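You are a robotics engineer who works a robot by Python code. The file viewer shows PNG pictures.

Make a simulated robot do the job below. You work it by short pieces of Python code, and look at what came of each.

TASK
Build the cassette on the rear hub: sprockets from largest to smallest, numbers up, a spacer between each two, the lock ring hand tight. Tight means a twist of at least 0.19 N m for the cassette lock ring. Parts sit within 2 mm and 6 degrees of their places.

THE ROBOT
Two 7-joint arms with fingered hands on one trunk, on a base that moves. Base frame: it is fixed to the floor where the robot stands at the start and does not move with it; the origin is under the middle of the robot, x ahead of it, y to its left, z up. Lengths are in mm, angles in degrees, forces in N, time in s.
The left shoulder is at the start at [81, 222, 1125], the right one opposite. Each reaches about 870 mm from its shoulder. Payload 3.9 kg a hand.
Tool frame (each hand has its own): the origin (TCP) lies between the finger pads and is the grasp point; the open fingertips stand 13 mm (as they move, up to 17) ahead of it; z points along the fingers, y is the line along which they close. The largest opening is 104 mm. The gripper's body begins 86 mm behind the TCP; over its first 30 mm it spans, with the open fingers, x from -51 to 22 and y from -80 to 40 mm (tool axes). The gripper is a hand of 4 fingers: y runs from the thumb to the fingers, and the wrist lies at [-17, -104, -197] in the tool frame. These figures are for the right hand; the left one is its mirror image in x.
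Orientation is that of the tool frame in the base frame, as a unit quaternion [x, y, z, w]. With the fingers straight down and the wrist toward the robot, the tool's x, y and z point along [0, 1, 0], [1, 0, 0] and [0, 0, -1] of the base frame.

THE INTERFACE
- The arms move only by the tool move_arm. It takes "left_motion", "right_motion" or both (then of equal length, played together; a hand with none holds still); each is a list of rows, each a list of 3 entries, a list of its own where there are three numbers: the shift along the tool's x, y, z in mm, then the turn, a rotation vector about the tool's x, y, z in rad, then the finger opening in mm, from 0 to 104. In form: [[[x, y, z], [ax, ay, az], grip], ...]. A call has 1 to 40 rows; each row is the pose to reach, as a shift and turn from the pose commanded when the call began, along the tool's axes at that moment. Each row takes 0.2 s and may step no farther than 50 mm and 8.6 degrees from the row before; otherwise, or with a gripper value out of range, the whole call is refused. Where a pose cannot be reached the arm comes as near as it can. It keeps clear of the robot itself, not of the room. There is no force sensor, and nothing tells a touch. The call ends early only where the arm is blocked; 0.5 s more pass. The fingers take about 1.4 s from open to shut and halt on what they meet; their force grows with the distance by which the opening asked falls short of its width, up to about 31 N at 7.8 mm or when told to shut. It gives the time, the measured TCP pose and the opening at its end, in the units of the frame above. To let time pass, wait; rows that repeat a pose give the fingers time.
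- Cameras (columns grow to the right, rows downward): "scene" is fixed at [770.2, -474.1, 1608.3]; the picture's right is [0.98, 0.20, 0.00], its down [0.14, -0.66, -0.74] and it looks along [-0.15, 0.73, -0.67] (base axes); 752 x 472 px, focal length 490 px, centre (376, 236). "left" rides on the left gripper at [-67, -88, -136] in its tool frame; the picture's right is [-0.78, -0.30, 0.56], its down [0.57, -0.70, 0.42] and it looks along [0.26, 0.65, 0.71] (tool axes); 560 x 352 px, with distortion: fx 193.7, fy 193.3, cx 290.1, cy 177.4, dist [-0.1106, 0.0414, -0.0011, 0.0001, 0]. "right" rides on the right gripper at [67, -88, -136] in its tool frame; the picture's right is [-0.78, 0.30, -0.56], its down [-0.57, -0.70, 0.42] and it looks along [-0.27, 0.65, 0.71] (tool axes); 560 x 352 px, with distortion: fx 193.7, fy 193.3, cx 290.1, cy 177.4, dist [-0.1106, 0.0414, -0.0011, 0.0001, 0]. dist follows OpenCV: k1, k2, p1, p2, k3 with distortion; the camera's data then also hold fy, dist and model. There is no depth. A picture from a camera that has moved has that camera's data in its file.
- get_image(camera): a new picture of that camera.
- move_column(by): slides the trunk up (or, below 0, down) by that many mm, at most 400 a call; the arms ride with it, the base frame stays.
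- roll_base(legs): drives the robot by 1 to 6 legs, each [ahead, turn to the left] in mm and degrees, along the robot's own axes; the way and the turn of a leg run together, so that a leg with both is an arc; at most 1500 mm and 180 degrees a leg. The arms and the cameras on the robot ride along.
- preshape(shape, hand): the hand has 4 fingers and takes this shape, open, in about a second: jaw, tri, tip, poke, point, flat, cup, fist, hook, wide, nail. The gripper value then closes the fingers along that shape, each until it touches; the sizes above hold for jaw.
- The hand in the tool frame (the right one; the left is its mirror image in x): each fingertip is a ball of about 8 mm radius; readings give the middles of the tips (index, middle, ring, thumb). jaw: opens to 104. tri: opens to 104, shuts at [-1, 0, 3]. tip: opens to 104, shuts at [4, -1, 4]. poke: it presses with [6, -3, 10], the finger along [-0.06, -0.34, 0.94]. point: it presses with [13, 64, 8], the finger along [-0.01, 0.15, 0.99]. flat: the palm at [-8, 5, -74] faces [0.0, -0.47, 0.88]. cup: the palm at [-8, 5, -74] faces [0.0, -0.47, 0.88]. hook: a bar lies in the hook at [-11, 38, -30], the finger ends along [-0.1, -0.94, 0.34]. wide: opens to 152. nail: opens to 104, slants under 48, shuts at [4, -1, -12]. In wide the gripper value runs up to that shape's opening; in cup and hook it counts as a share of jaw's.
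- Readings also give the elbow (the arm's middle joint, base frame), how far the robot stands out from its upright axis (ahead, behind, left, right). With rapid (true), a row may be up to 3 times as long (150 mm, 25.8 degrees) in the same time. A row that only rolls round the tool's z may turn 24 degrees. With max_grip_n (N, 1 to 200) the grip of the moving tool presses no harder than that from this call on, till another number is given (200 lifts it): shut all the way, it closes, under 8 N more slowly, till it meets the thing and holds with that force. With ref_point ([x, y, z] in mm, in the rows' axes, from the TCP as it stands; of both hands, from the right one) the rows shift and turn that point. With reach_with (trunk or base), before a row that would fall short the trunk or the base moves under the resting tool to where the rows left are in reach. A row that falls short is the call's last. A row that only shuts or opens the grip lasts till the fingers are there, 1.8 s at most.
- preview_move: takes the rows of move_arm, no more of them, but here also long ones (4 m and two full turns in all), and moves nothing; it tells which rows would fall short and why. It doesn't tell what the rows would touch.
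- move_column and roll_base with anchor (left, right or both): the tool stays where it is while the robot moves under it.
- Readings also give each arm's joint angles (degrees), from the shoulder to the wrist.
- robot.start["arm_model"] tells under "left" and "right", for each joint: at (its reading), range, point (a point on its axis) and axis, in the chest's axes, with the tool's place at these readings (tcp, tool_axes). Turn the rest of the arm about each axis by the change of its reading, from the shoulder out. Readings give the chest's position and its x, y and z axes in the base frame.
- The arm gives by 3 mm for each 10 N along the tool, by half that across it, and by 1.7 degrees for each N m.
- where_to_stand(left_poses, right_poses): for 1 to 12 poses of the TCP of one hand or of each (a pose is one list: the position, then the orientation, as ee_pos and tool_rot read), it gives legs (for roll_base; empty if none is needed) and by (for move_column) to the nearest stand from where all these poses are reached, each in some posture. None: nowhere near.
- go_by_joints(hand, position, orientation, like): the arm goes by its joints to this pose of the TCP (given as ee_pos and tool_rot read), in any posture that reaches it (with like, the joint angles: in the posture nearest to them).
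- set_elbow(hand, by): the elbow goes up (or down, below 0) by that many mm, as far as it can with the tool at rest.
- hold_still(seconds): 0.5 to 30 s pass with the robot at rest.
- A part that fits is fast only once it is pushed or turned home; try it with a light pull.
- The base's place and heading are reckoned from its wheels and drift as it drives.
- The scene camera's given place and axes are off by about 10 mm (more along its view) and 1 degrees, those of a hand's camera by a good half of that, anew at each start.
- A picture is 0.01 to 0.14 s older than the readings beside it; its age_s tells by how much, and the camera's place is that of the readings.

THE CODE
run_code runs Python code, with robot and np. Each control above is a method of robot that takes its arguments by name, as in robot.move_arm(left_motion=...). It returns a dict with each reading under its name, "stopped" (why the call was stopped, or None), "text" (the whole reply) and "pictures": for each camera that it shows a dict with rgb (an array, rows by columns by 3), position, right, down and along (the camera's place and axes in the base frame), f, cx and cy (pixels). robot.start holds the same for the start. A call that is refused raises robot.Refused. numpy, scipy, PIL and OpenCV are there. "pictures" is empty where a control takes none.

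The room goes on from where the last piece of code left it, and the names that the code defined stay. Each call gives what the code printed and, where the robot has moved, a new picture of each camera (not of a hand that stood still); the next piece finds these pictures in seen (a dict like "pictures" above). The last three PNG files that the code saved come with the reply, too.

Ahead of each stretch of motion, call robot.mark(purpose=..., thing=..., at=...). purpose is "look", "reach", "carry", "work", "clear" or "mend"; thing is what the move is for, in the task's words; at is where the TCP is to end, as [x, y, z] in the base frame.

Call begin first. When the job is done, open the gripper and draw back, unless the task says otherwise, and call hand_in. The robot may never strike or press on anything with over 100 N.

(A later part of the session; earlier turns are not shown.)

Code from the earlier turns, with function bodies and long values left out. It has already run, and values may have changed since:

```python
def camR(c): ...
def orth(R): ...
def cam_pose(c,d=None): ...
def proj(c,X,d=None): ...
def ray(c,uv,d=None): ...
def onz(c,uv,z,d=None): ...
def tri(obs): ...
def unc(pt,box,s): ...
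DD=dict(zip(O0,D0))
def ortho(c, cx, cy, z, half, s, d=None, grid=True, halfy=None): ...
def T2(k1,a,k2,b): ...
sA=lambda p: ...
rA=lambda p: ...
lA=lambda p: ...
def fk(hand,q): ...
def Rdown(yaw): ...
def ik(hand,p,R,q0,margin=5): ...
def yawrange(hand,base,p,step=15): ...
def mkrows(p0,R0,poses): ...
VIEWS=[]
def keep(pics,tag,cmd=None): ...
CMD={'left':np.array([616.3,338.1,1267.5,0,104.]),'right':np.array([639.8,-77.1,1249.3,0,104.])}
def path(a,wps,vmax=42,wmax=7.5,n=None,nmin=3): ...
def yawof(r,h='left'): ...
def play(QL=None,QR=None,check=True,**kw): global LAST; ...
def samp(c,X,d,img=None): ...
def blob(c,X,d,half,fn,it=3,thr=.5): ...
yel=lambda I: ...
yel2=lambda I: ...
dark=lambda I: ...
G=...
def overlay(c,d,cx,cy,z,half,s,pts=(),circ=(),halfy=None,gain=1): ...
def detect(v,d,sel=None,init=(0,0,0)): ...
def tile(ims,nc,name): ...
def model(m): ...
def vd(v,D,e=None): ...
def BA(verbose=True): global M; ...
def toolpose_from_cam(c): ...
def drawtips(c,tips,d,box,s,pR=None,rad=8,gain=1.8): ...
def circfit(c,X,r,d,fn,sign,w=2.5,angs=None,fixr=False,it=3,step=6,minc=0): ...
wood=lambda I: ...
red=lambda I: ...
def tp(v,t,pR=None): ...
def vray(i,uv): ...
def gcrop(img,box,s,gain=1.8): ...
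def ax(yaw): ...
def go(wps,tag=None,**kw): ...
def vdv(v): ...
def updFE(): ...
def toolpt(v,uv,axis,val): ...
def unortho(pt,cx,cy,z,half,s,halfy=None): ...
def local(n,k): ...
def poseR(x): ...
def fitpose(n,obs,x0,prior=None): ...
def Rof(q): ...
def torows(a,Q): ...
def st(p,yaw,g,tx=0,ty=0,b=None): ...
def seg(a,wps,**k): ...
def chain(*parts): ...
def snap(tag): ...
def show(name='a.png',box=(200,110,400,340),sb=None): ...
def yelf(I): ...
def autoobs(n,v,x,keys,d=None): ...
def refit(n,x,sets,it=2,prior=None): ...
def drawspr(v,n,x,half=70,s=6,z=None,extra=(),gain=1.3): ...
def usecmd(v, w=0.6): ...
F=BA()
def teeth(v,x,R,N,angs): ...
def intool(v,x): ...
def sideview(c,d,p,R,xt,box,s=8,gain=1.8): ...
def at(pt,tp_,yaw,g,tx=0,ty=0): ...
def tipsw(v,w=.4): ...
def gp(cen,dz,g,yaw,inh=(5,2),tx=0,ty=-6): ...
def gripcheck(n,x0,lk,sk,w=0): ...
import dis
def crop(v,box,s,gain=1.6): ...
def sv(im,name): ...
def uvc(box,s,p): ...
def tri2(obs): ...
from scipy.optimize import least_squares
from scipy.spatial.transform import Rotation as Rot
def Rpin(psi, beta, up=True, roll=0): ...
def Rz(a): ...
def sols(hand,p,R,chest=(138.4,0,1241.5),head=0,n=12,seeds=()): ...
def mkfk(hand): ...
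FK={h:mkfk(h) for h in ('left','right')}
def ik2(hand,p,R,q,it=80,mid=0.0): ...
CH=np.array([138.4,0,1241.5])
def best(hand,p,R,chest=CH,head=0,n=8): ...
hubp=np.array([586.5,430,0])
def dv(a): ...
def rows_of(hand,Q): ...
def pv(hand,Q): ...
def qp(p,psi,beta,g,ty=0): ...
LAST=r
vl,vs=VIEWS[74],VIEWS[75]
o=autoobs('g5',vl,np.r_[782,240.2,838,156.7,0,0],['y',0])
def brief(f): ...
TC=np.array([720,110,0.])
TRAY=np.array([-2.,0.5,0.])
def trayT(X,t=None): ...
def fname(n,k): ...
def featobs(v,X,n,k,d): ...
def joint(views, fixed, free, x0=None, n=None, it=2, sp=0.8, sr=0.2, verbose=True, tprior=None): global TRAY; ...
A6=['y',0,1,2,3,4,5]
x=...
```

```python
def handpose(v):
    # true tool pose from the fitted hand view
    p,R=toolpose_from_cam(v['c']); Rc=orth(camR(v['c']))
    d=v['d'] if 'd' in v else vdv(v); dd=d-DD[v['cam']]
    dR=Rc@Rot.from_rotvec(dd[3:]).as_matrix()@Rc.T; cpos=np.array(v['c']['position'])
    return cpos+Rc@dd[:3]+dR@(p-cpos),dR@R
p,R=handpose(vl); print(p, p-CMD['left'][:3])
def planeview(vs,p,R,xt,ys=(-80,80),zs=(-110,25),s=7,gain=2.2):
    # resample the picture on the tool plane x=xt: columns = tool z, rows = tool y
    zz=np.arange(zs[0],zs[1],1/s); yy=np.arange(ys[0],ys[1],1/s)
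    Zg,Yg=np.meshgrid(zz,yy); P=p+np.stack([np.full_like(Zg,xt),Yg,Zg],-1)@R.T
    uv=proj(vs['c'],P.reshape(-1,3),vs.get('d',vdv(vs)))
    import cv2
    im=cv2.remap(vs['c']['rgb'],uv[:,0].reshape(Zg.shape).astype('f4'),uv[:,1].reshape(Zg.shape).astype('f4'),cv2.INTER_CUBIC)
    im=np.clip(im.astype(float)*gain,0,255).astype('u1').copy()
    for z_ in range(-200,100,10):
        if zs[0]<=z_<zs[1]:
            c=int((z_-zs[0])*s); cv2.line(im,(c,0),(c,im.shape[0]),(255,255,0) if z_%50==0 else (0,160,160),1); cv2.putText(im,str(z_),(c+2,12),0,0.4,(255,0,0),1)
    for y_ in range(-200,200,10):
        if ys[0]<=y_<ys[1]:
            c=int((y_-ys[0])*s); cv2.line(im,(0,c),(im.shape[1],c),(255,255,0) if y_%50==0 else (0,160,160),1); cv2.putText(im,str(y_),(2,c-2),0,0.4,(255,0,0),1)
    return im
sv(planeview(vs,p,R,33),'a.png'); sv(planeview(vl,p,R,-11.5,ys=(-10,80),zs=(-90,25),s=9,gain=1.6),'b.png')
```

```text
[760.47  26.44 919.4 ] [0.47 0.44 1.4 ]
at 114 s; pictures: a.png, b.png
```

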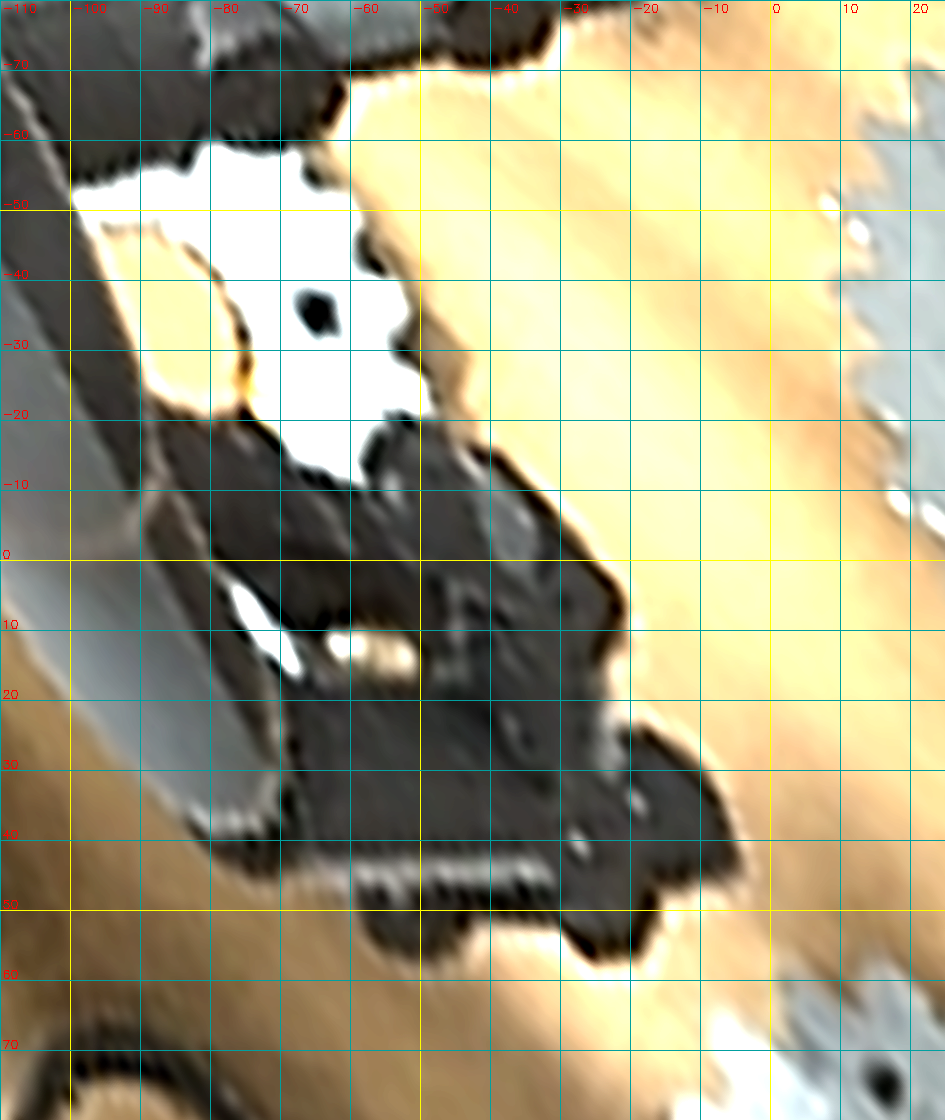

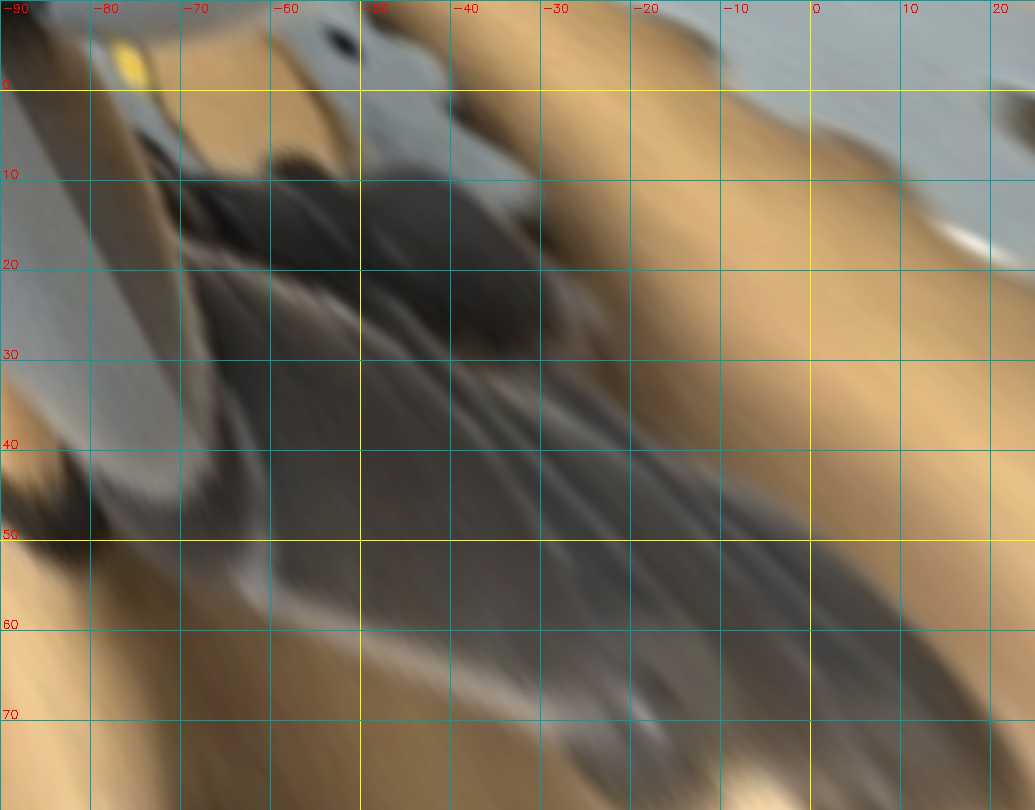

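```python
TIPP=np.array([13,63,0.])
def qr(tip,yaw=45,tl=-20,g=104):
    q=np.array([0,0,0,yaw,g,tl,0.]); q[:3]=np.array(tip)-Rof(q)@TIPP; return q
q_pre=qr((845,-40,900)); q_press=qr((867.7,-17.3,840))
qa=np.array(LAST['right_joint angles'])
for seed in ([45,33,-62,70,55,-18,0],[30,30,-40,80,30,-30,10],[40,35,-50,75,-110,35,150],[60,40,-90,70,-100,10,-150]):
    qb,err,mg,pts=ik2('right',q_pre[:3]-CH,Rof(q_pre),seed)
    print(np.round(qb),round(err,2),round(mg))
    for s in np.linspace(0,1,6):
        t,R_,pts,_=FK['right'](qa+(qb-qa)*s); print('    tcp',np.round(t+CH),'wrist',np.round(pts[5]+CH),'elbow',np.round(pts[3]+CH))
r=robot.where_to_stand(right_poses=[[float(a) for a in np.r_[q[:3],Rot.from_matrix(Rof(q)).as_quat()]] for q in (q_pre,q_press)]); print(r['text'])
psi=-15
P=x[:3]+44*dv(158)+[0,0,10]
Q=[qp(P,psi,47,20),qp(P+[-10,0,40],psi,10,0),qp((730,120,960),psi,-5,0),qp((640,300,1000),psi-35,-5,0),qp(hubp-44*dv(psi-71)+[0,0,1000],psi-71,-8,0),qp(hubp-44*dv(psi-71)+[0,0,926],psi-71,-8,0),qp(hubp-94*dv(psi-71)+[0,0,926],psi-71,-8,0)]
print(pv('left',Q))
```

```text
[ 43.  47. -59.  88.  62. -21.   1.] 0.0 56
    tcp [ 468. -400. 1121.] wrist [ 369. -362. 1318.] elbow [  93. -476. 1149.]
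    tcp [ 532. -227. 1190.] wrist [ 422. -388. 1298.] elbow [ 152. -474. 1106.]
    tcp [ 606. -205. 1315.] wrist [ 506. -395. 1256.] elbow [ 219. -464. 1079.]
    tcp [ 760. -231. 1285.] wrist [ 603. -358. 1189.] elbow [ 289. -445. 1071.]
    tcp [ 864. -166. 1091.] wrist [ 676. -284. 1108.] elbow [ 355. -421. 1082.]
    tcp [812. -91. 878.] wrist [ 707. -220. 1027.] elbow [ 412. -393. 1109.]
[ 36.  42. -48.  88.  61. -29.  -7.] 0.0 56
    tcp [ 468. -400. 1121.] wrist [ 369. -362. 1318.] elbow [  93. -476. 1149.]
    tcp [ 536. -238. 1197.] wrist [ 415. -396. 1299.] elbow [ 145. -472. 1104.]
    tcp [ 611. -239. 1327.] wrist [ 494. -415. 1256.] elbow [ 207. -459. 1072.]
    tcp [ 765. -293. 1290.] wrist [ 591. -387. 1187.] elbow [ 273. -439. 1057.]
    tcp [ 874. -221. 1087.] wrist [ 670. -310. 1106.] elbow [ 339. -412. 1059.]
    tcp [812. -91. 878.] wrist [ 707. -220. 1027.] elbow [ 398. -380. 1078.]
[ 36.  38. -40.  66. -87.  31. 131.] 0.0 41
    tcp [ 468. -400. 1121.] wrist [ 369. -362. 1318.] elbow [  93. -476. 1149.]
    tcp [ 582. -363. 1113.] wrist [ 434. -415. 1272.] elbow [ 143. -470. 1101.]
    tcp [ 686. -341. 1084.] wrist [ 516. -421. 1204.] elbow [ 204. -455. 1067.]
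    tcp [ 762. -286. 1010.] wrist [ 599. -376. 1133.] elbow [ 272. -432. 1049.]
    tcp [ 796. -188.  930.] wrist [ 665. -299. 1073.] elbow [ 339. -402. 1050.]
    tcp [812. -91. 878.] wrist [ 707. -220. 1027.] elbow [ 400. -366. 1068.]
[  36.   34.  -33.   61.  -90.   36. -170.] 261.27 2
    tcp [ 468. -400. 1121.] wrist [ 369. -362. 1318.] elbow [  93. -476. 1149.]
    tcp [ 551. -379. 1091.] wrist [ 432. -423. 1274.] elbow [ 142. -468. 1099.]
    tcp [ 638. -331. 1053.] wrist [ 515. -438. 1205.] elbow [ 204. -451. 1062.]
    tcp [ 720. -253. 1011.] wrist [ 602. -398. 1133.] elbow [ 273. -426. 1043.]
    tcp [ 783. -157.  963.] wrist [ 675. -318. 1074.] elbow [ 343. -392. 1044.]
    tcp [828. -74. 914.] wrist [ 725. -231. 1035.] elbow [ 406. -352. 1063.]
legs: [[75.0, 0.0]]
by: -100.0
left hand would fall short: row 7 (row 7: joint 6 at its end (1 is at the shoulder); short by 26.0 mm and 0.0 degrees; the last pose is in reach with the trunk moved by -50.0 mm; with reach_with the robot looks for a place from which the rows are in reach)
left fingertips at the last pose, as now bent (base frame): [[591.0, 514.0, 867.0], [569.0, 511.0, 867.0], [545.0, 571.0, 925.0], [578.0, 531.0, 985.0]]
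at 114 s; pictures: scene
```

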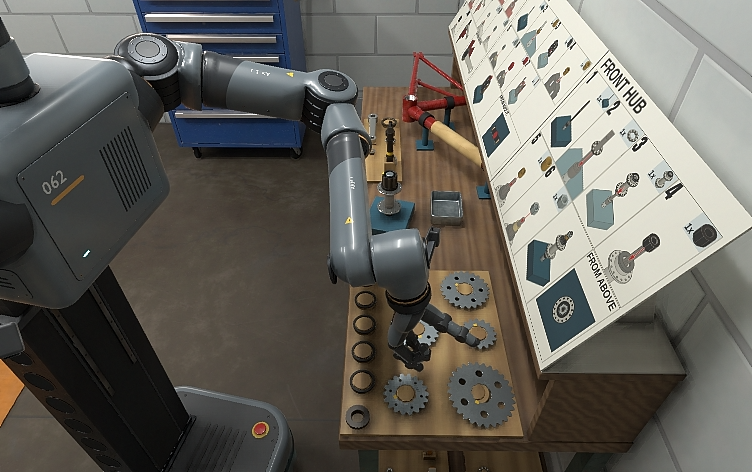

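```python
for yaw,tl in ((45,-20),(35,-15),(30,-20),(45,-10),(55,-10),(35,-5),(20,-15)):
    Q=[qr((760,-150,960),yaw,tl),qr((850,-35,885),yaw,tl),qr((867.7,-17.3,838),yaw,tl)]
    print(yaw,tl,pv('right',Q).split('\n')[0])
```

```text
45 -20 right hand would fall short: row 1, 2 (row 1: joint 7 at its end (1 is at the shoulder); short by 111.0 mm and 23.0 degrees; another posture of the arm reaches the last pose; with reach_with the robot looks for a place from which the rows are in reach)
35 -15 right hand would fall short: row 1 (row 1: joint 7 at its end (1 is at the shoulder); short by 31.0 mm and 6.0 degrees; another posture of the arm reaches the last pose; with reach_with the robot looks for a place from which the rows are in reach)
30 -20 every row is in reach
45 -10 right hand would fall short: row 1, 2, 3 (row 1: joint 7 at its end (1 is at the shoulder); short by 107.0 mm and 23.0 degrees; another posture of the arm reaches the last pose; with reach_with the robot looks for a place from which the rows are in reach)
55 -10 right hand would fall short: row 1, 2, 3 (row 1: joint 7 at its end (1 is at the shoulder); short by 158.0 mm and 37.0 degrees; another posture of the arm reaches the last pose; with reach_with the robot looks for a place from which the rows are in reach)
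35 -5 right hand would fall short: row 1, 2, 3 (row 1: joint 7 at its end (1 is at the shoulder); short by 42.0 mm and 7.0 degrees; another posture of the arm reaches the last pose; with reach_with the robot looks for a place from which the rows are in reach)
20 -15 every row is in reach
at 114 s; pictures: scene
```

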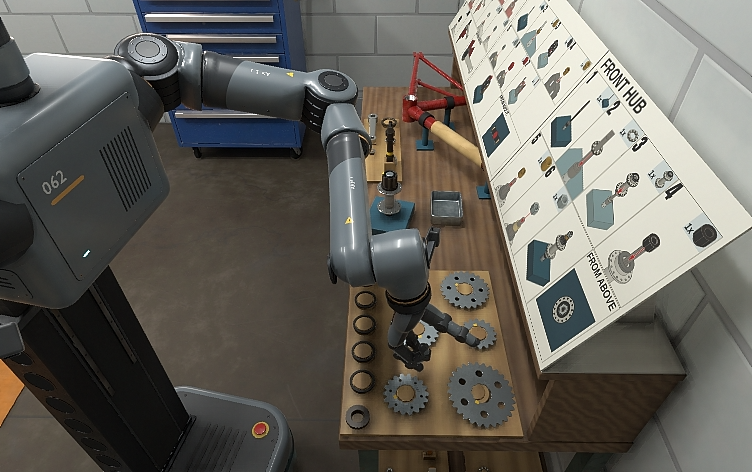

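```python
for y1,y2,y3,tl in ((15,38,42,-20),(15,40,45,-22),(10,35,40,-20),(15,42,45,-25),(20,45,50,-28)):
    Q=[qr((740,-190,1000),y1,-12),qr((858,-27,872),y2,tl),qr((867.7,-17.3,838),y3,tl)]
    print(y1,y2,y3,tl,pv('right',Q).split('\n')[0])
```

```text
15 38 42 -20 every row is in reach
15 40 45 -22 every row is in reach
10 35 40 -20 every row is in reach
15 42 45 -25 every row is in reach
20 45 50 -28 every row is in reach
at 114 s; pictures: scene
```

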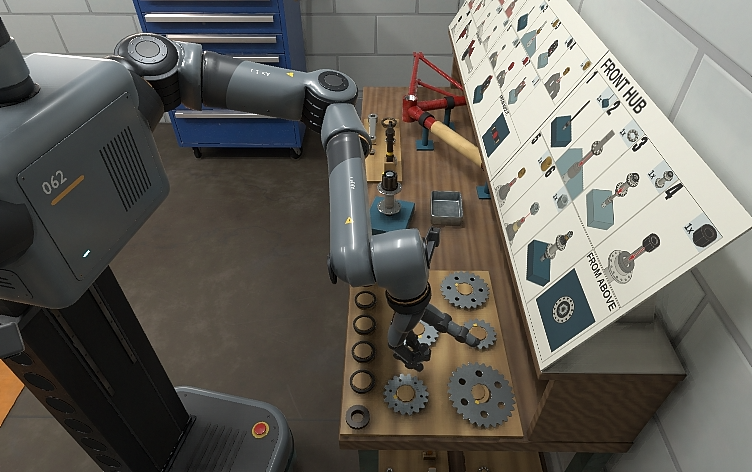

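```python
robot.mark(purpose='reach',thing='largest sprocket',at=[836.,-69.,838.])
r=robot.preshape(shape='point',hand='right'); LAST=r; print(r['right_fingertips'])
TIPP=np.array(r['right_fingertips'][0])
def ql(tip,psi,beta,g,ty=0,tp=None):
    q=qp((0,0,0),psi,beta,g,ty); tp=np.array([0,8.5+g/2,4.2]) if tp is None else np.array(tp); q[:3]=np.array(tip)-Rof(q)@tp; return q
WR=[qr((740,-190,1000),15,-12),qr((850,-38,885),39,-21),qr((864,-21,860),44,-22)]
QR=path(CMD['right'],WR,vmax=38,wmax=7.5); n=len(QR)
psi=-6
tipf=x[:3]+44*dv(168); 
qlk=ql(np.r_[(tipf-28*dv(psi))[:2],858],psi,48,16)
QL=path(CMD['left'],[qlk],n=n)
print(n,np.round(QL[-1],1),np.round(QR[-1],1)); print(np.round(np.array(QL)[::3],1))
```

```text
[[13.0, 64.0, -1.0], [-11.1, -8.7, -50.7], [-29.9, -10.8, -54.9], [19.7, 31.2, -25.8]]
17 [ 769.7   21.7  872.2 -186.    16.    42.     0. ] [830.6 -71.3 835.1  44.  104.  -22.    0. ]
[[ 760.3   25.9  916.8 -185.   101.7   47.8    0. ]
 [ 762.    25.1  908.4 -185.2   85.6   46.7    0. ]
 [ 763.9   24.3  899.4 -185.4   68.3   45.6    0. ]
 [ 765.8   23.4  890.4 -185.6   51.    44.4    0. ]
 [ 767.8   22.6  881.4 -185.8   33.7   43.2    0. ]
 [ 769.5   21.8  873.2 -186.    18.1   42.1    0. ]]
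at 116 s; pictures: scene, right
```

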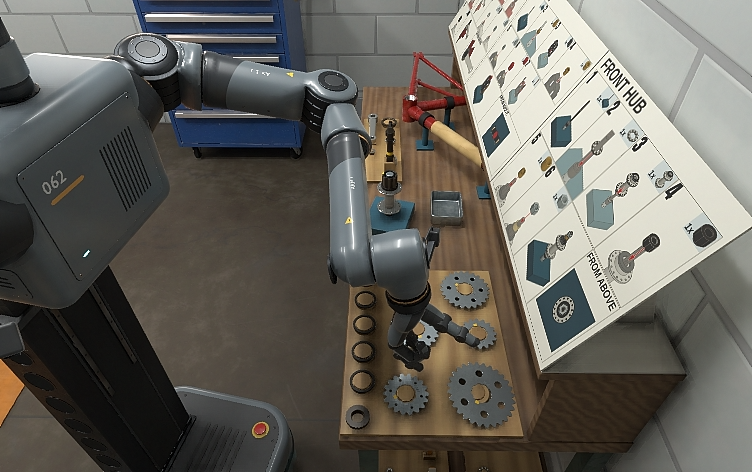

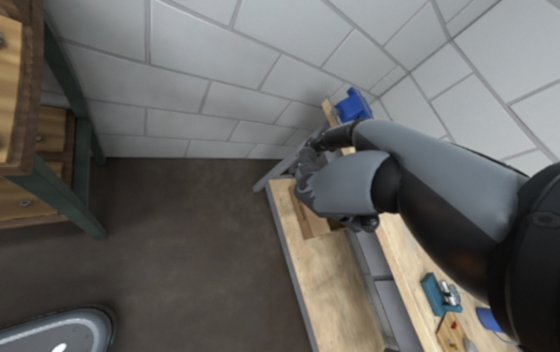

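```python
for y3,tl in ((42,-15),(38,-15),(35,-16)):
    t=pv('right',[qr((740,-190,1000),12,-10),qr((850,-38,885),y3-7,tl),qr((864,-21,860),y3-2,tl),qr((867.7,-17.3,837),y3,tl)]).split('\n')[0]; print(y3,tl,t)
    if 'short' not in t: break
YR,TLR=y3,tl
WR=[qr((740,-190,1000),12,-10),qr((850,-38,885),YR-7,TLR),qr((864,-21,860),YR-2,TLR)]
QR=path(CMD['right'],WR,vmax=38,wmax=7.5); n=len(QR)
qlk=ql(np.r_[(tipf-28*dv(psi))[:2],858],psi,48,18)
QL=np.array(path(CMD['left'],[qlk],n=n)); QL[:,4]=18
r=play(QL,QR,max_grip_n=200)
print(r['right_ee_pos'],np.array(r['right_ee_pos'])-CMD['right'][:3],r['right_joint angles'],r['right_fingertips'])
snap('prepinch')
sv(crop(len(VIEWS)-1,(390,290,560,450),7),'b.png'); sv(crop(len(VIEWS)-2,(160,100,440,352),4.5),'a.png')
```

```text
42 -15 right hand would fall short: row 2 (row 2: joint 7 at its end (1 is at the shoulder); short by 7.0 mm and 1.0 degrees; another posture of the arm reaches the last pose; with reach_with the robot looks for a place from which the rows are in reach)
38 -15 right hand would fall short: row 3 (row 3: joint 7 at its end (1 is at the shoulder); short by 17.0 mm and 3.0 degrees; another posture of the arm reaches the last pose; with reach_with the robot looks for a place from which the rows are in reach)
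35 -16 every row is in reach
t 119.8 stopped None cmd [ 770.45   21.66  872.83 -186.     18.     42.      0.  ] d [-1.85  0.04  0.07] yaw 174.03 tilt [38.06 -4.04] grip 18.1
[816.9, -67.0, 842.4] [-2.82 -1.74  1.  ] [63.4, 44.7, -86.6, 65.4, -99.0, 8.9, -173.7] [[13.3, 62.6, -0.2], [-11.2, -6.9, -56.7], [-30.1, -10.0, -61.4], [17.5, 29.6, -26.6]]
views 76 77 cam-cmd [-0.98 -0.07 -0.14] rot err [-0.08 -0.07  0.07] tips [[-7.5, 16.1, 3.3], [11.3, 16.5, 3.8], [30.1, -6.8, -54.2], [-0.3, -18.2, 3.1]]
at 120 s; pictures: scene, right, left, b.png, a.png
```

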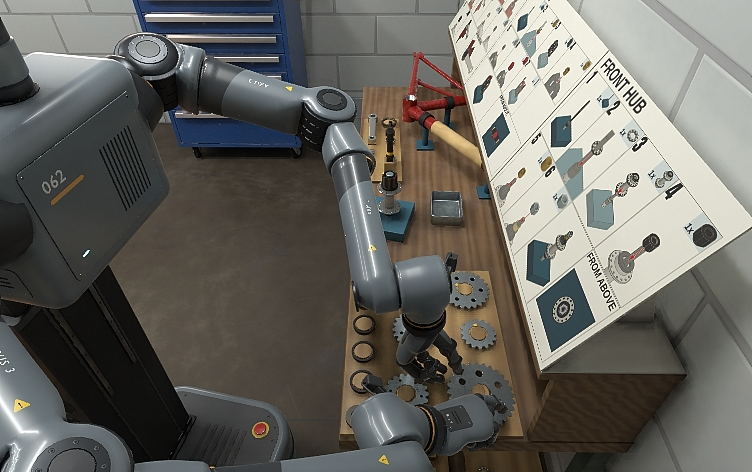

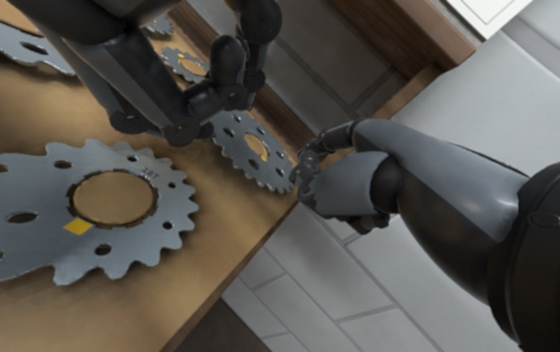

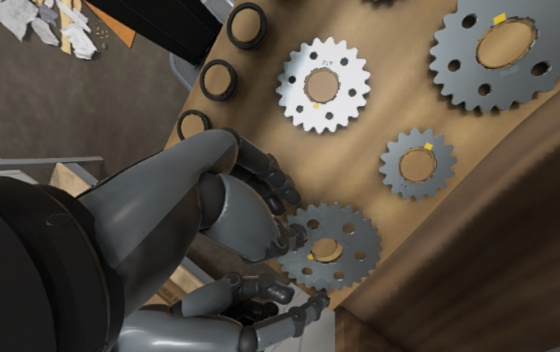

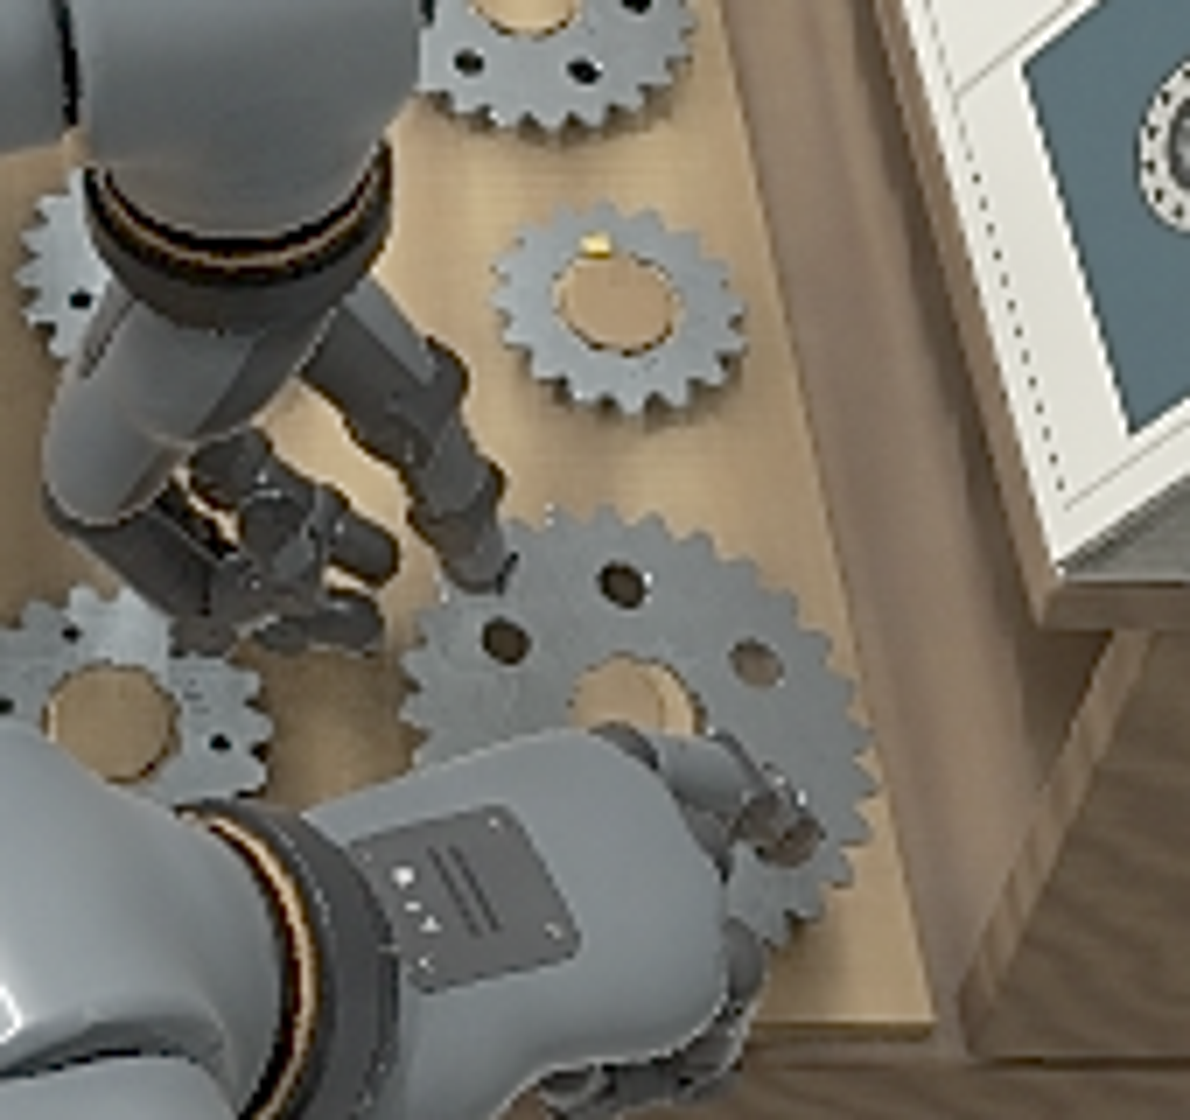

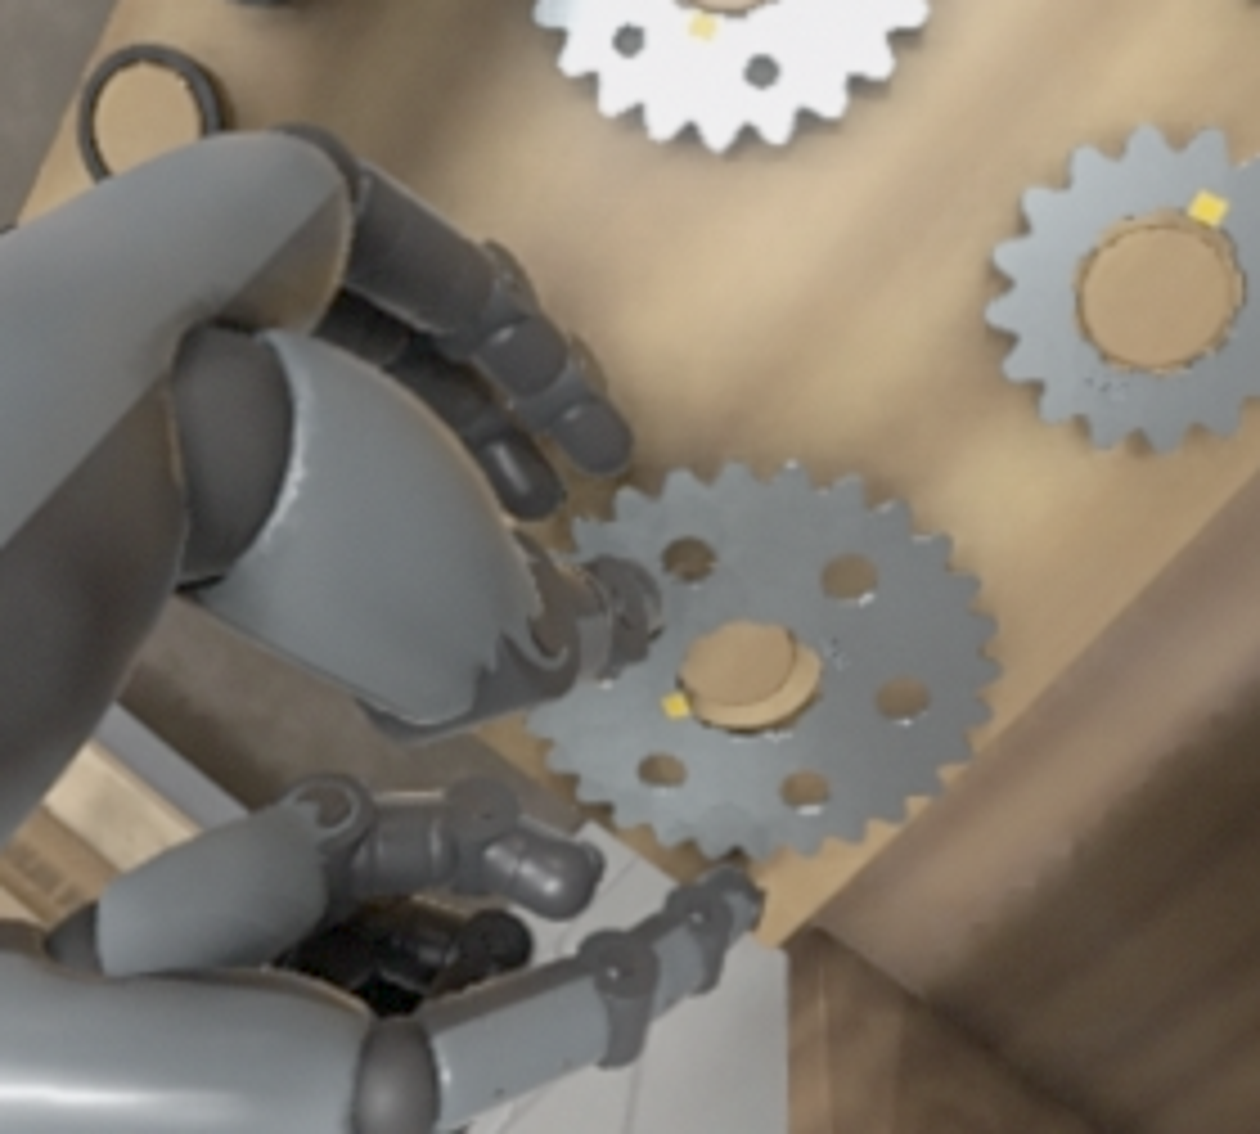

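```python
def snapR(tag):
    c=robot.get_image(camera='right')['pictures']['right']
    VR.append(dict(cam='right',tag=tag,c=c,cmd=CMD['right'].copy(),r={k:v for k,v in LAST.items() if k not in('pictures','text')},e0=np.zeros(3)))
    return VR[-1]
VR=[]
vr=snapR('pre'); vl,vs=VIEWS[76],VIEWS[77]; usecmd(vl,0.6)
sv(gcrop(vr['c']['rgb'],(90,10,350,220),5,1.7),'a.png')
import cv2
def marks(v,pts,box,s,gain=1.6,name=None,d=None):
    im=np.array(gcrop(v['c']['rgb'],box,s,gain)); d=v.get('d',vdv(v)) if d is None else d
    for uv in proj(v['c'],np.array(pts),d): cv2.circle(im,(int((uv[0]+0.5-box[0])*s),int((uv[1]+0.5-box[1])*s)),2,(255,0,0),-1)
    return im
pts=[x[:3]+poseR(x)@local('g6',k) for k in A6]+[trayT(F[fname('g3',k)]) for k in A6]
sv(marks(vr,pts,(0,90,320,290),4),'b.png')
```

```text
at 120 s; pictures: a.png, b.png
```

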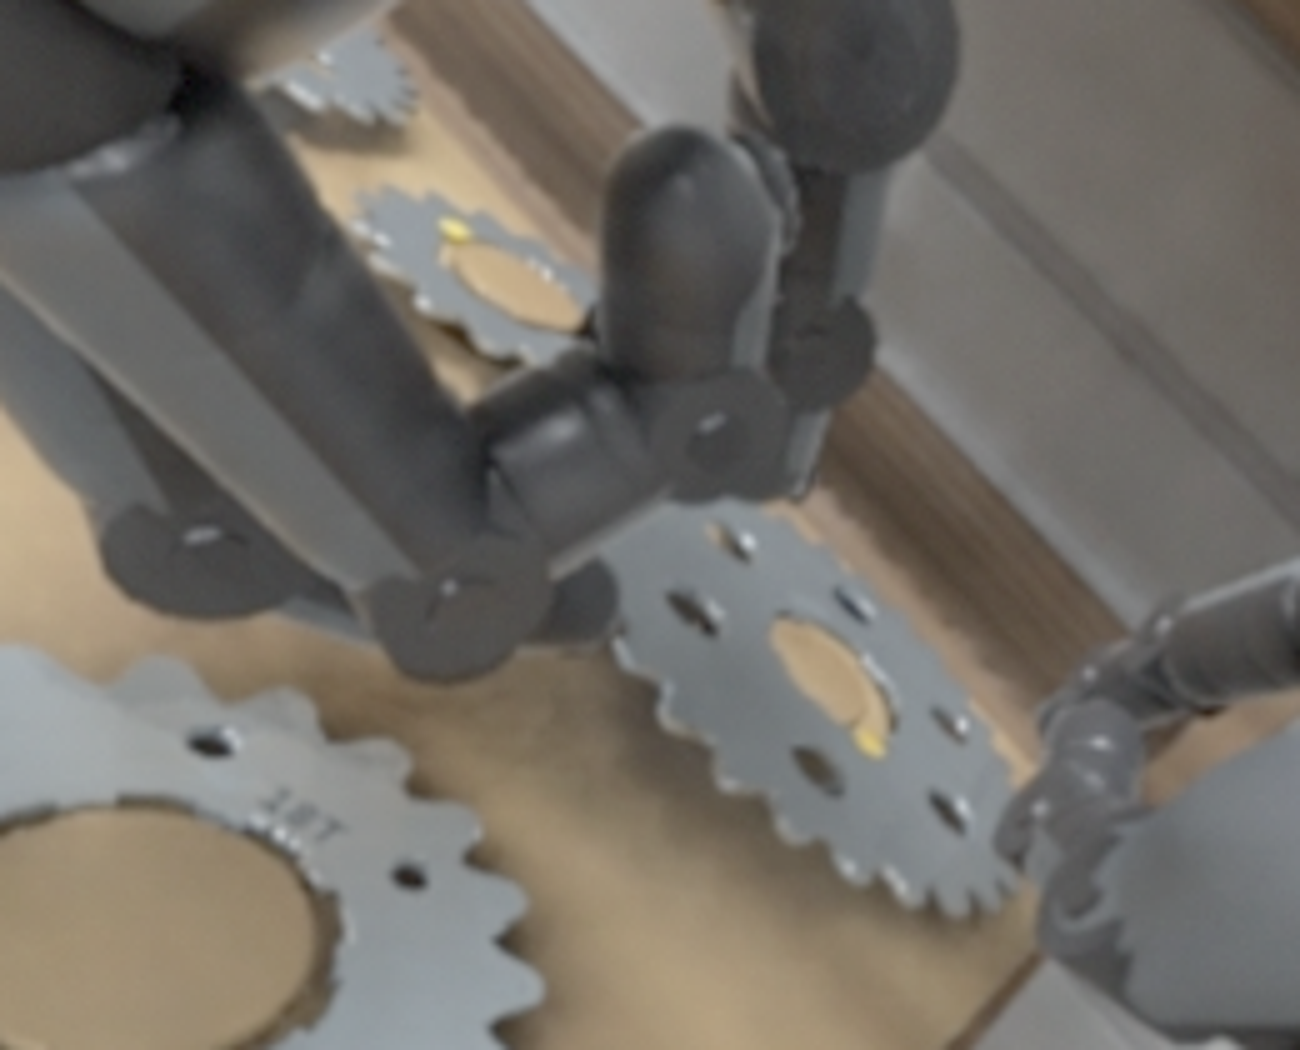

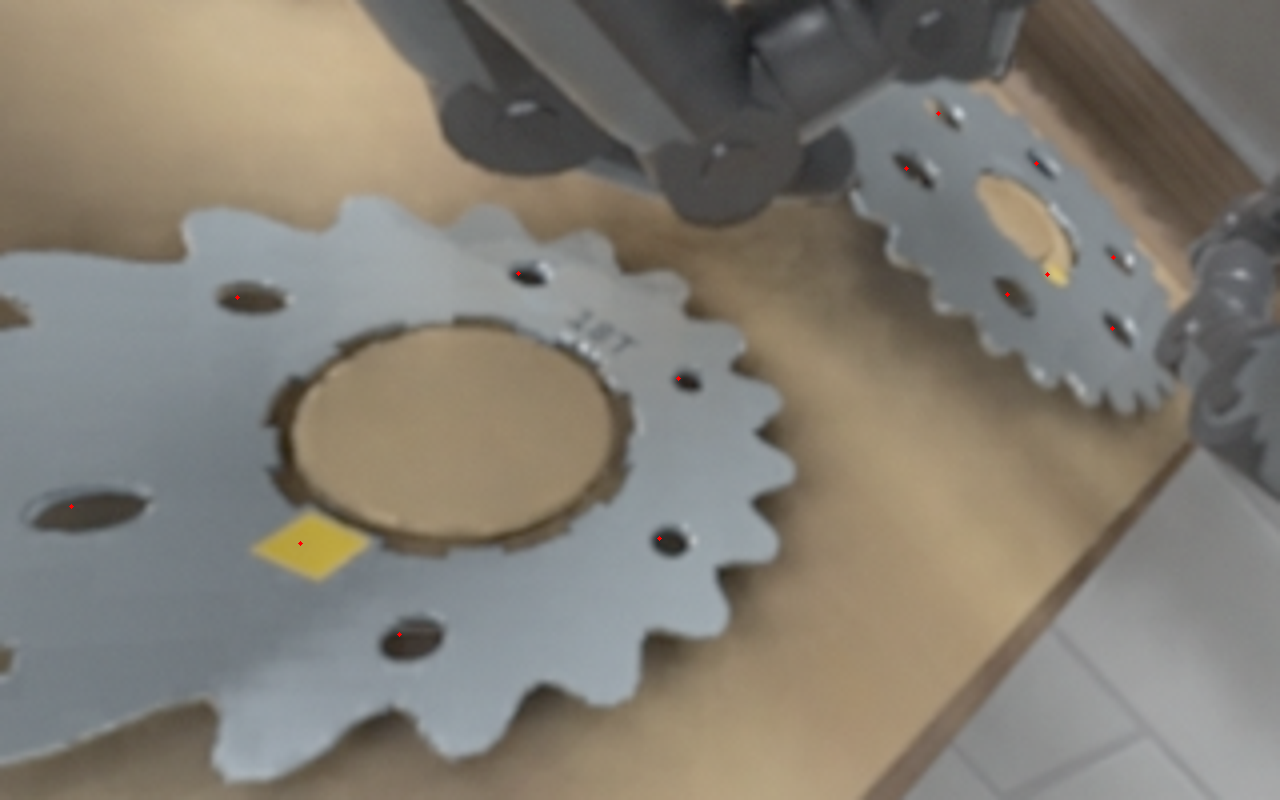

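```python
vr['e0']=np.zeros(3)
DD['right']=DD['right']+np.array([0,0,0,0,0,0.])
# coarse pre-alignment of the right view
def f0(e):
    d=vdv(vr)+np.r_[0,0,0,e]; return (proj(vr['c'],np.array(pts)[[7,0]],d)-np.array([[311/4-0.5,546/4+90-0.5],[1056/4-0.5,274/4+90-0.5]])).ravel()
e=least_squares(f0,np.zeros(3)).x; print(np.degrees(e)); DD['right']=DD['right']+np.r_[0,0,0,e]
x=joint([vl,vs,vr],[{'g5':['y',0,1,2,3,5],'g4':A6,'g2':['y']},{'g2':['y'],'g5':[1,2]},{'g3':A6,'g2':['y']}],[['y',0,1,2,3],[2,3,4],['y',4,5]],x.copy(),'g6',sp=1.2,sr=0.35)
pl,Rl=handpose(vl); print('left true',pl,pl-CMD['left'][:3],np.degrees(Rot.from_matrix(Rof(CMD['left']).T@Rl).as_rotvec()))
def onplane(v,uv,p,R,xt):
    o,dv_=ray(v['c'],uv,v.get('d',vdv(v))); o=np.ravel(o); dv_=np.ravel(dv_); ot=R.T@(o-p); dt=R.T@dv_; return ot+dt*(xt-ot[0])/dt[0]
br=(90,10,350,220)
for nm,pp,xt in (('ring PIP',(458,605),42),('ring DIP',(718,438),40),('mid PIP',(205,560),20),('mid tip',(580,605),11),('thumb IP',(828,350),9),('thumb MCP',(855,60),12),('thumb nail',(803,497),0),('mid nail',(590,645),11),('mid back',(330,635),11),('mid PIP bottom',(190,618),18),('ring PIP bottom',(440,685),40)):
    t=onplane(vr,uvc(br,5,pp),pl,Rl,xt); print(nm,t,pl+Rl@t)
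print(np.array(vl['r']['left_fingertips'])@Rl.T+pl)
sv(planeview(vr,pl,Rl,11,ys=(-50,60),zs=(-80,30),s=9,gain=1.7),'a.png')
sv(planeview(vs,pl,Rl,11,ys=(-50,60),zs=(-80,30),s=9,gain=1.9),'b.png')
```

```text
[ 0.07 -0.37  0.16]
tray [-1.61  0.39 -0.04] rms 4.55 bad [(0, 'g5', 0, array([ 0.8, -0.7])), (0, 'g5', 5, array([-33.4,  19.3]))]
 view err [ 0.56 -0.03 -2.05 -0.68  0.32  0.16]
 view err [-0.38  0.24  0.17  0.04  0.12 -0.19]
 pose [ 831.29   10.01  840.29 -108.78    1.57    7.14] sd [0.23 0.26 0.35 0.23 0.35 0.4 ]
left true [771.67  21.81 874.83] [1.22 0.15 2.  ] [ 0.67  0.01 -0.06]
ring PIP [ 42.    25.85 -33.32] [725.94 -15.63 881.84]
ring DIP [ 40.    -1.77 -37.64] [743.43 -15.43 903.73]
mid PIP [ 20.    46.79 -29.27] [715.65   7.55 864.65]
mid tip [11.   17.54  9.56] [764.14  11.53 855.92]
thumb IP [  9.   -26.04 -14.47] [780.02  11.92 903.13]
thumb MCP [ 12.   -31.57 -50.01] [759.8   11.04 933.01]
thumb nail [ -0.   -21.95  20.05] [801.24  18.72 874.97]
mid nail [11.   19.17 18.56] [769.02  11.01 848.2 ]
mid back [11.   46.22 -4.43] [733.74  14.7  846.77]
mid PIP bottom [ 18.    53.19 -21.68] [716.28   9.49 854.73]
ring PIP bottom [ 40.    32.4  -22.13] [728.9  -13.94 869.17]
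[[762.9   30.26 861.48]
 [760.99  11.56 860.86]
 [736.98  -4.79 919.31]
 [787.1   20.51 884.88]]
at 120 s; pictures: a.png, b.png
```

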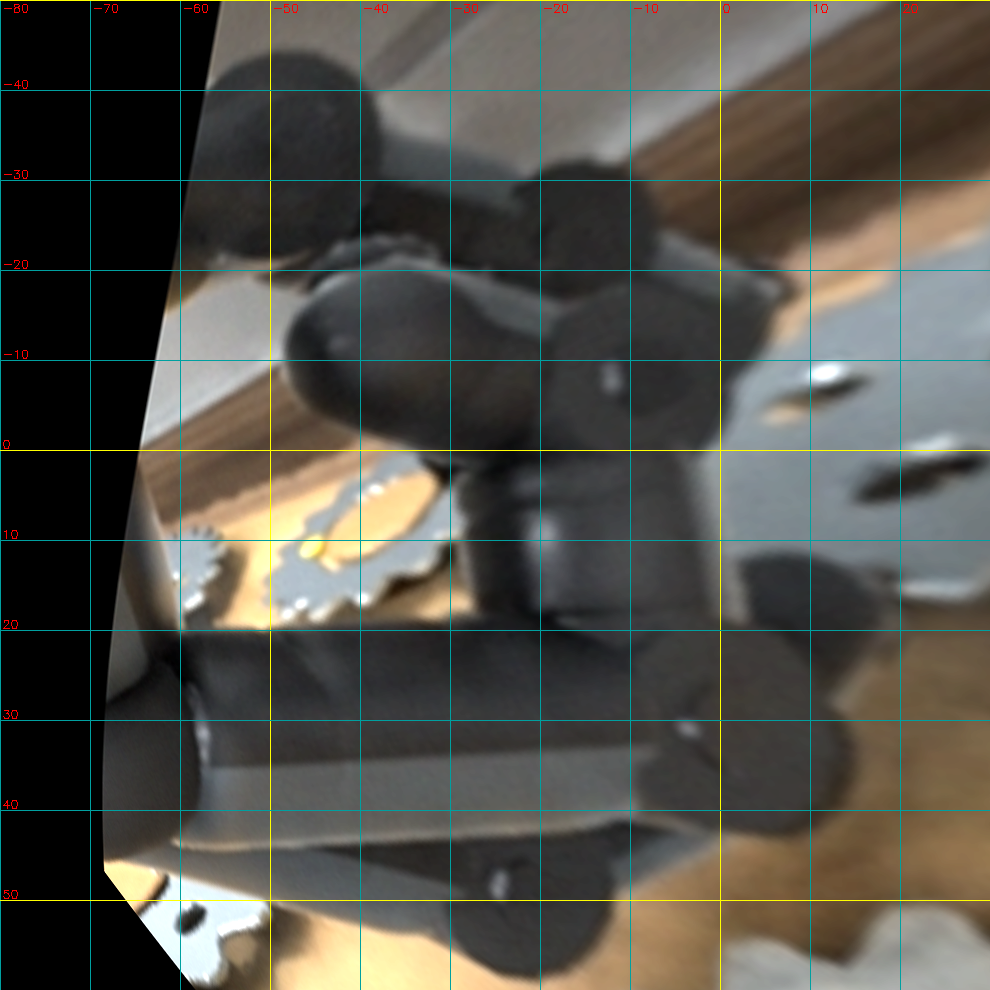

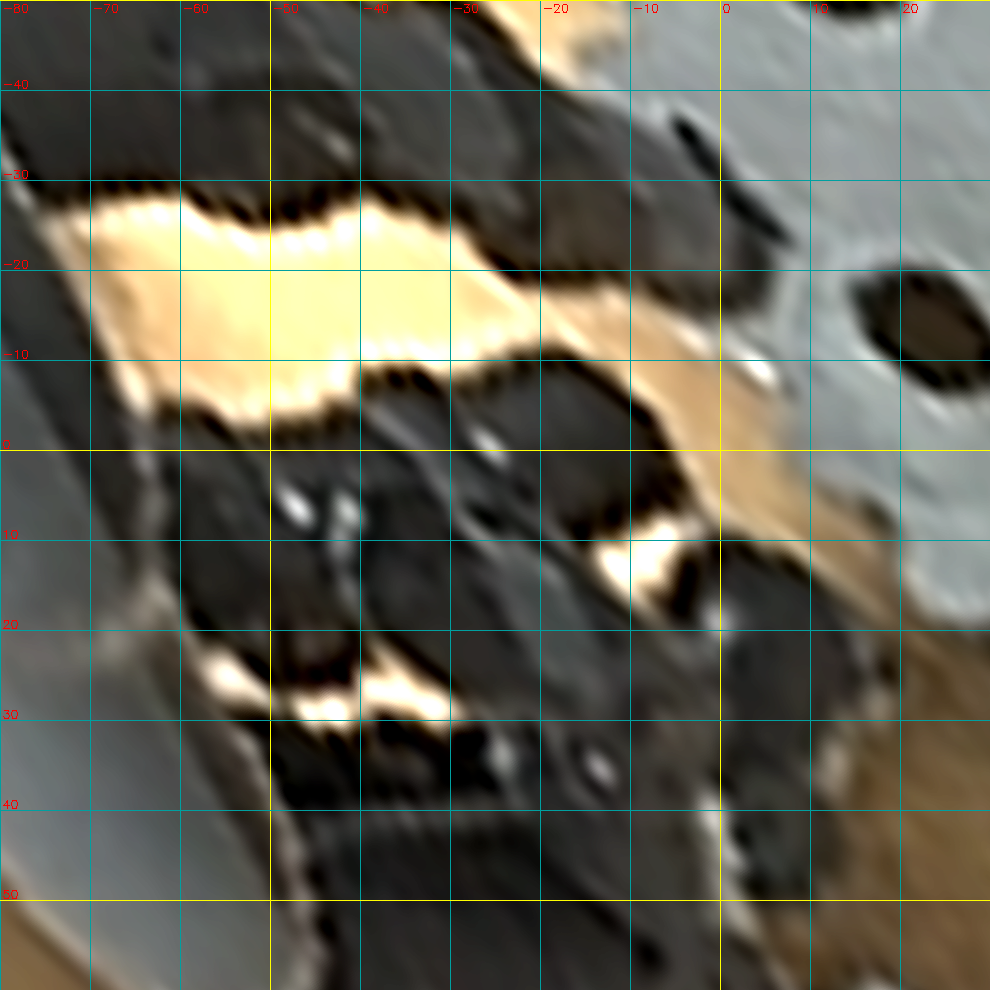

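```python
x=joint([vl,vs,vr],[{'g5':[1,2,3],'g4':A6,'g2':['y']},{'g2':['y'],'g5':[1,2]},{'g3':A6,'g2':['y']}],[['y',0,1,2,3],[2,3,4],['y']],np.array([831.2,10.65,839.24,-108.7,1.9,8.59]),'g6',sp=1.2,sr=0.35)
pl,Rl=handpose(vl); print('left true',pl,pl-CMD['left'][:3],np.degrees(Rot.from_matrix(Rof(CMD['left']).T@Rl).as_rotvec()))
def rpose(r,h): return np.array(r[h+'_ee_pos']),Rot.from_quat(r[h+'_tool_rot']).as_matrix()
pr,Rr=rpose(LAST,'right'); tr=np.array(LAST['right_fingertips'])@Rr.T+pr; print(tr, np.degrees(Rot.from_matrix(Rof(CMD['right']).T@Rr).as_rotvec()))
pl0,Rl0=rpose(LAST,'left'); tl=np.array(LAST['left_fingertips'])@Rl0.T+pl0; print(tl)
def balls(v,pts,box,s,rad=8,gain=1.6):
    im=np.array(gcrop(v['c']['rgb'],box,s,gain)); d=v.get('d',vdv(v))
    for X in pts:
        o,_=ray(v['c'],np.array([100.,100]),d); a=X-np.ravel(o); a/=np.linalg.norm(a); u=np.cross(a,[0,0,1.]); u/=np.linalg.norm(u); w=np.cross(a,u)
        th=np.linspace(0,2*np.pi,40); uv=proj(v['c'],X+rad*(np.outer(np.cos(th),u)+np.outer(np.sin(th),w)),d)
        cv2.polylines(im,[((uv+0.5-box[:2])*s).astype(np.int32)],True,(255,60,60),1)
    return im
allp=list(tr[[0,3]])+list(tl[[0,1,3]])
sv(balls(vl,allp,(240,160,380,330),7),'a.png'); sv(balls(vs,allp,(410,340,530,440),9),'b.png'); sv(balls(vr,allp,(170,70,330,210),7),'c.png')
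```

```text
tray [-1.53  0.21 -0.  ] rms 0.17 bad [(2, 'g3', 4, array([0.1, 0.6]))]
 view err [ 0.61  1.71 -1.63 -0.25  0.31  0.01]
 view err [ 0.03  0.48  0.53  0.03 -0.04 -0.11]
 pose [ 831.28   10.05  840.16 -108.6     1.86    8.46] sd [0.22 0.29 0.38 0.25 0.47 0.52]
left true [772.08  21.42 874.21] [ 1.63 -0.25  1.38] [ 0.3  -0.21  0.07]
[[ 860.14  -23.15  859.8 ]
 [ 804.36  -88.5   895.02]
 [ 811.06 -106.69  898.67]
 [ 825.15  -40.83  876.12]] [0.05 0.02 0.07]
[[759.66  30.17 859.69]
 [757.73  11.47 859.06]
 [734.49  -4.94 917.8 ]
 [784.16  20.37 882.75]]
at 120 s; pictures: a.png, b.png, c.png
```

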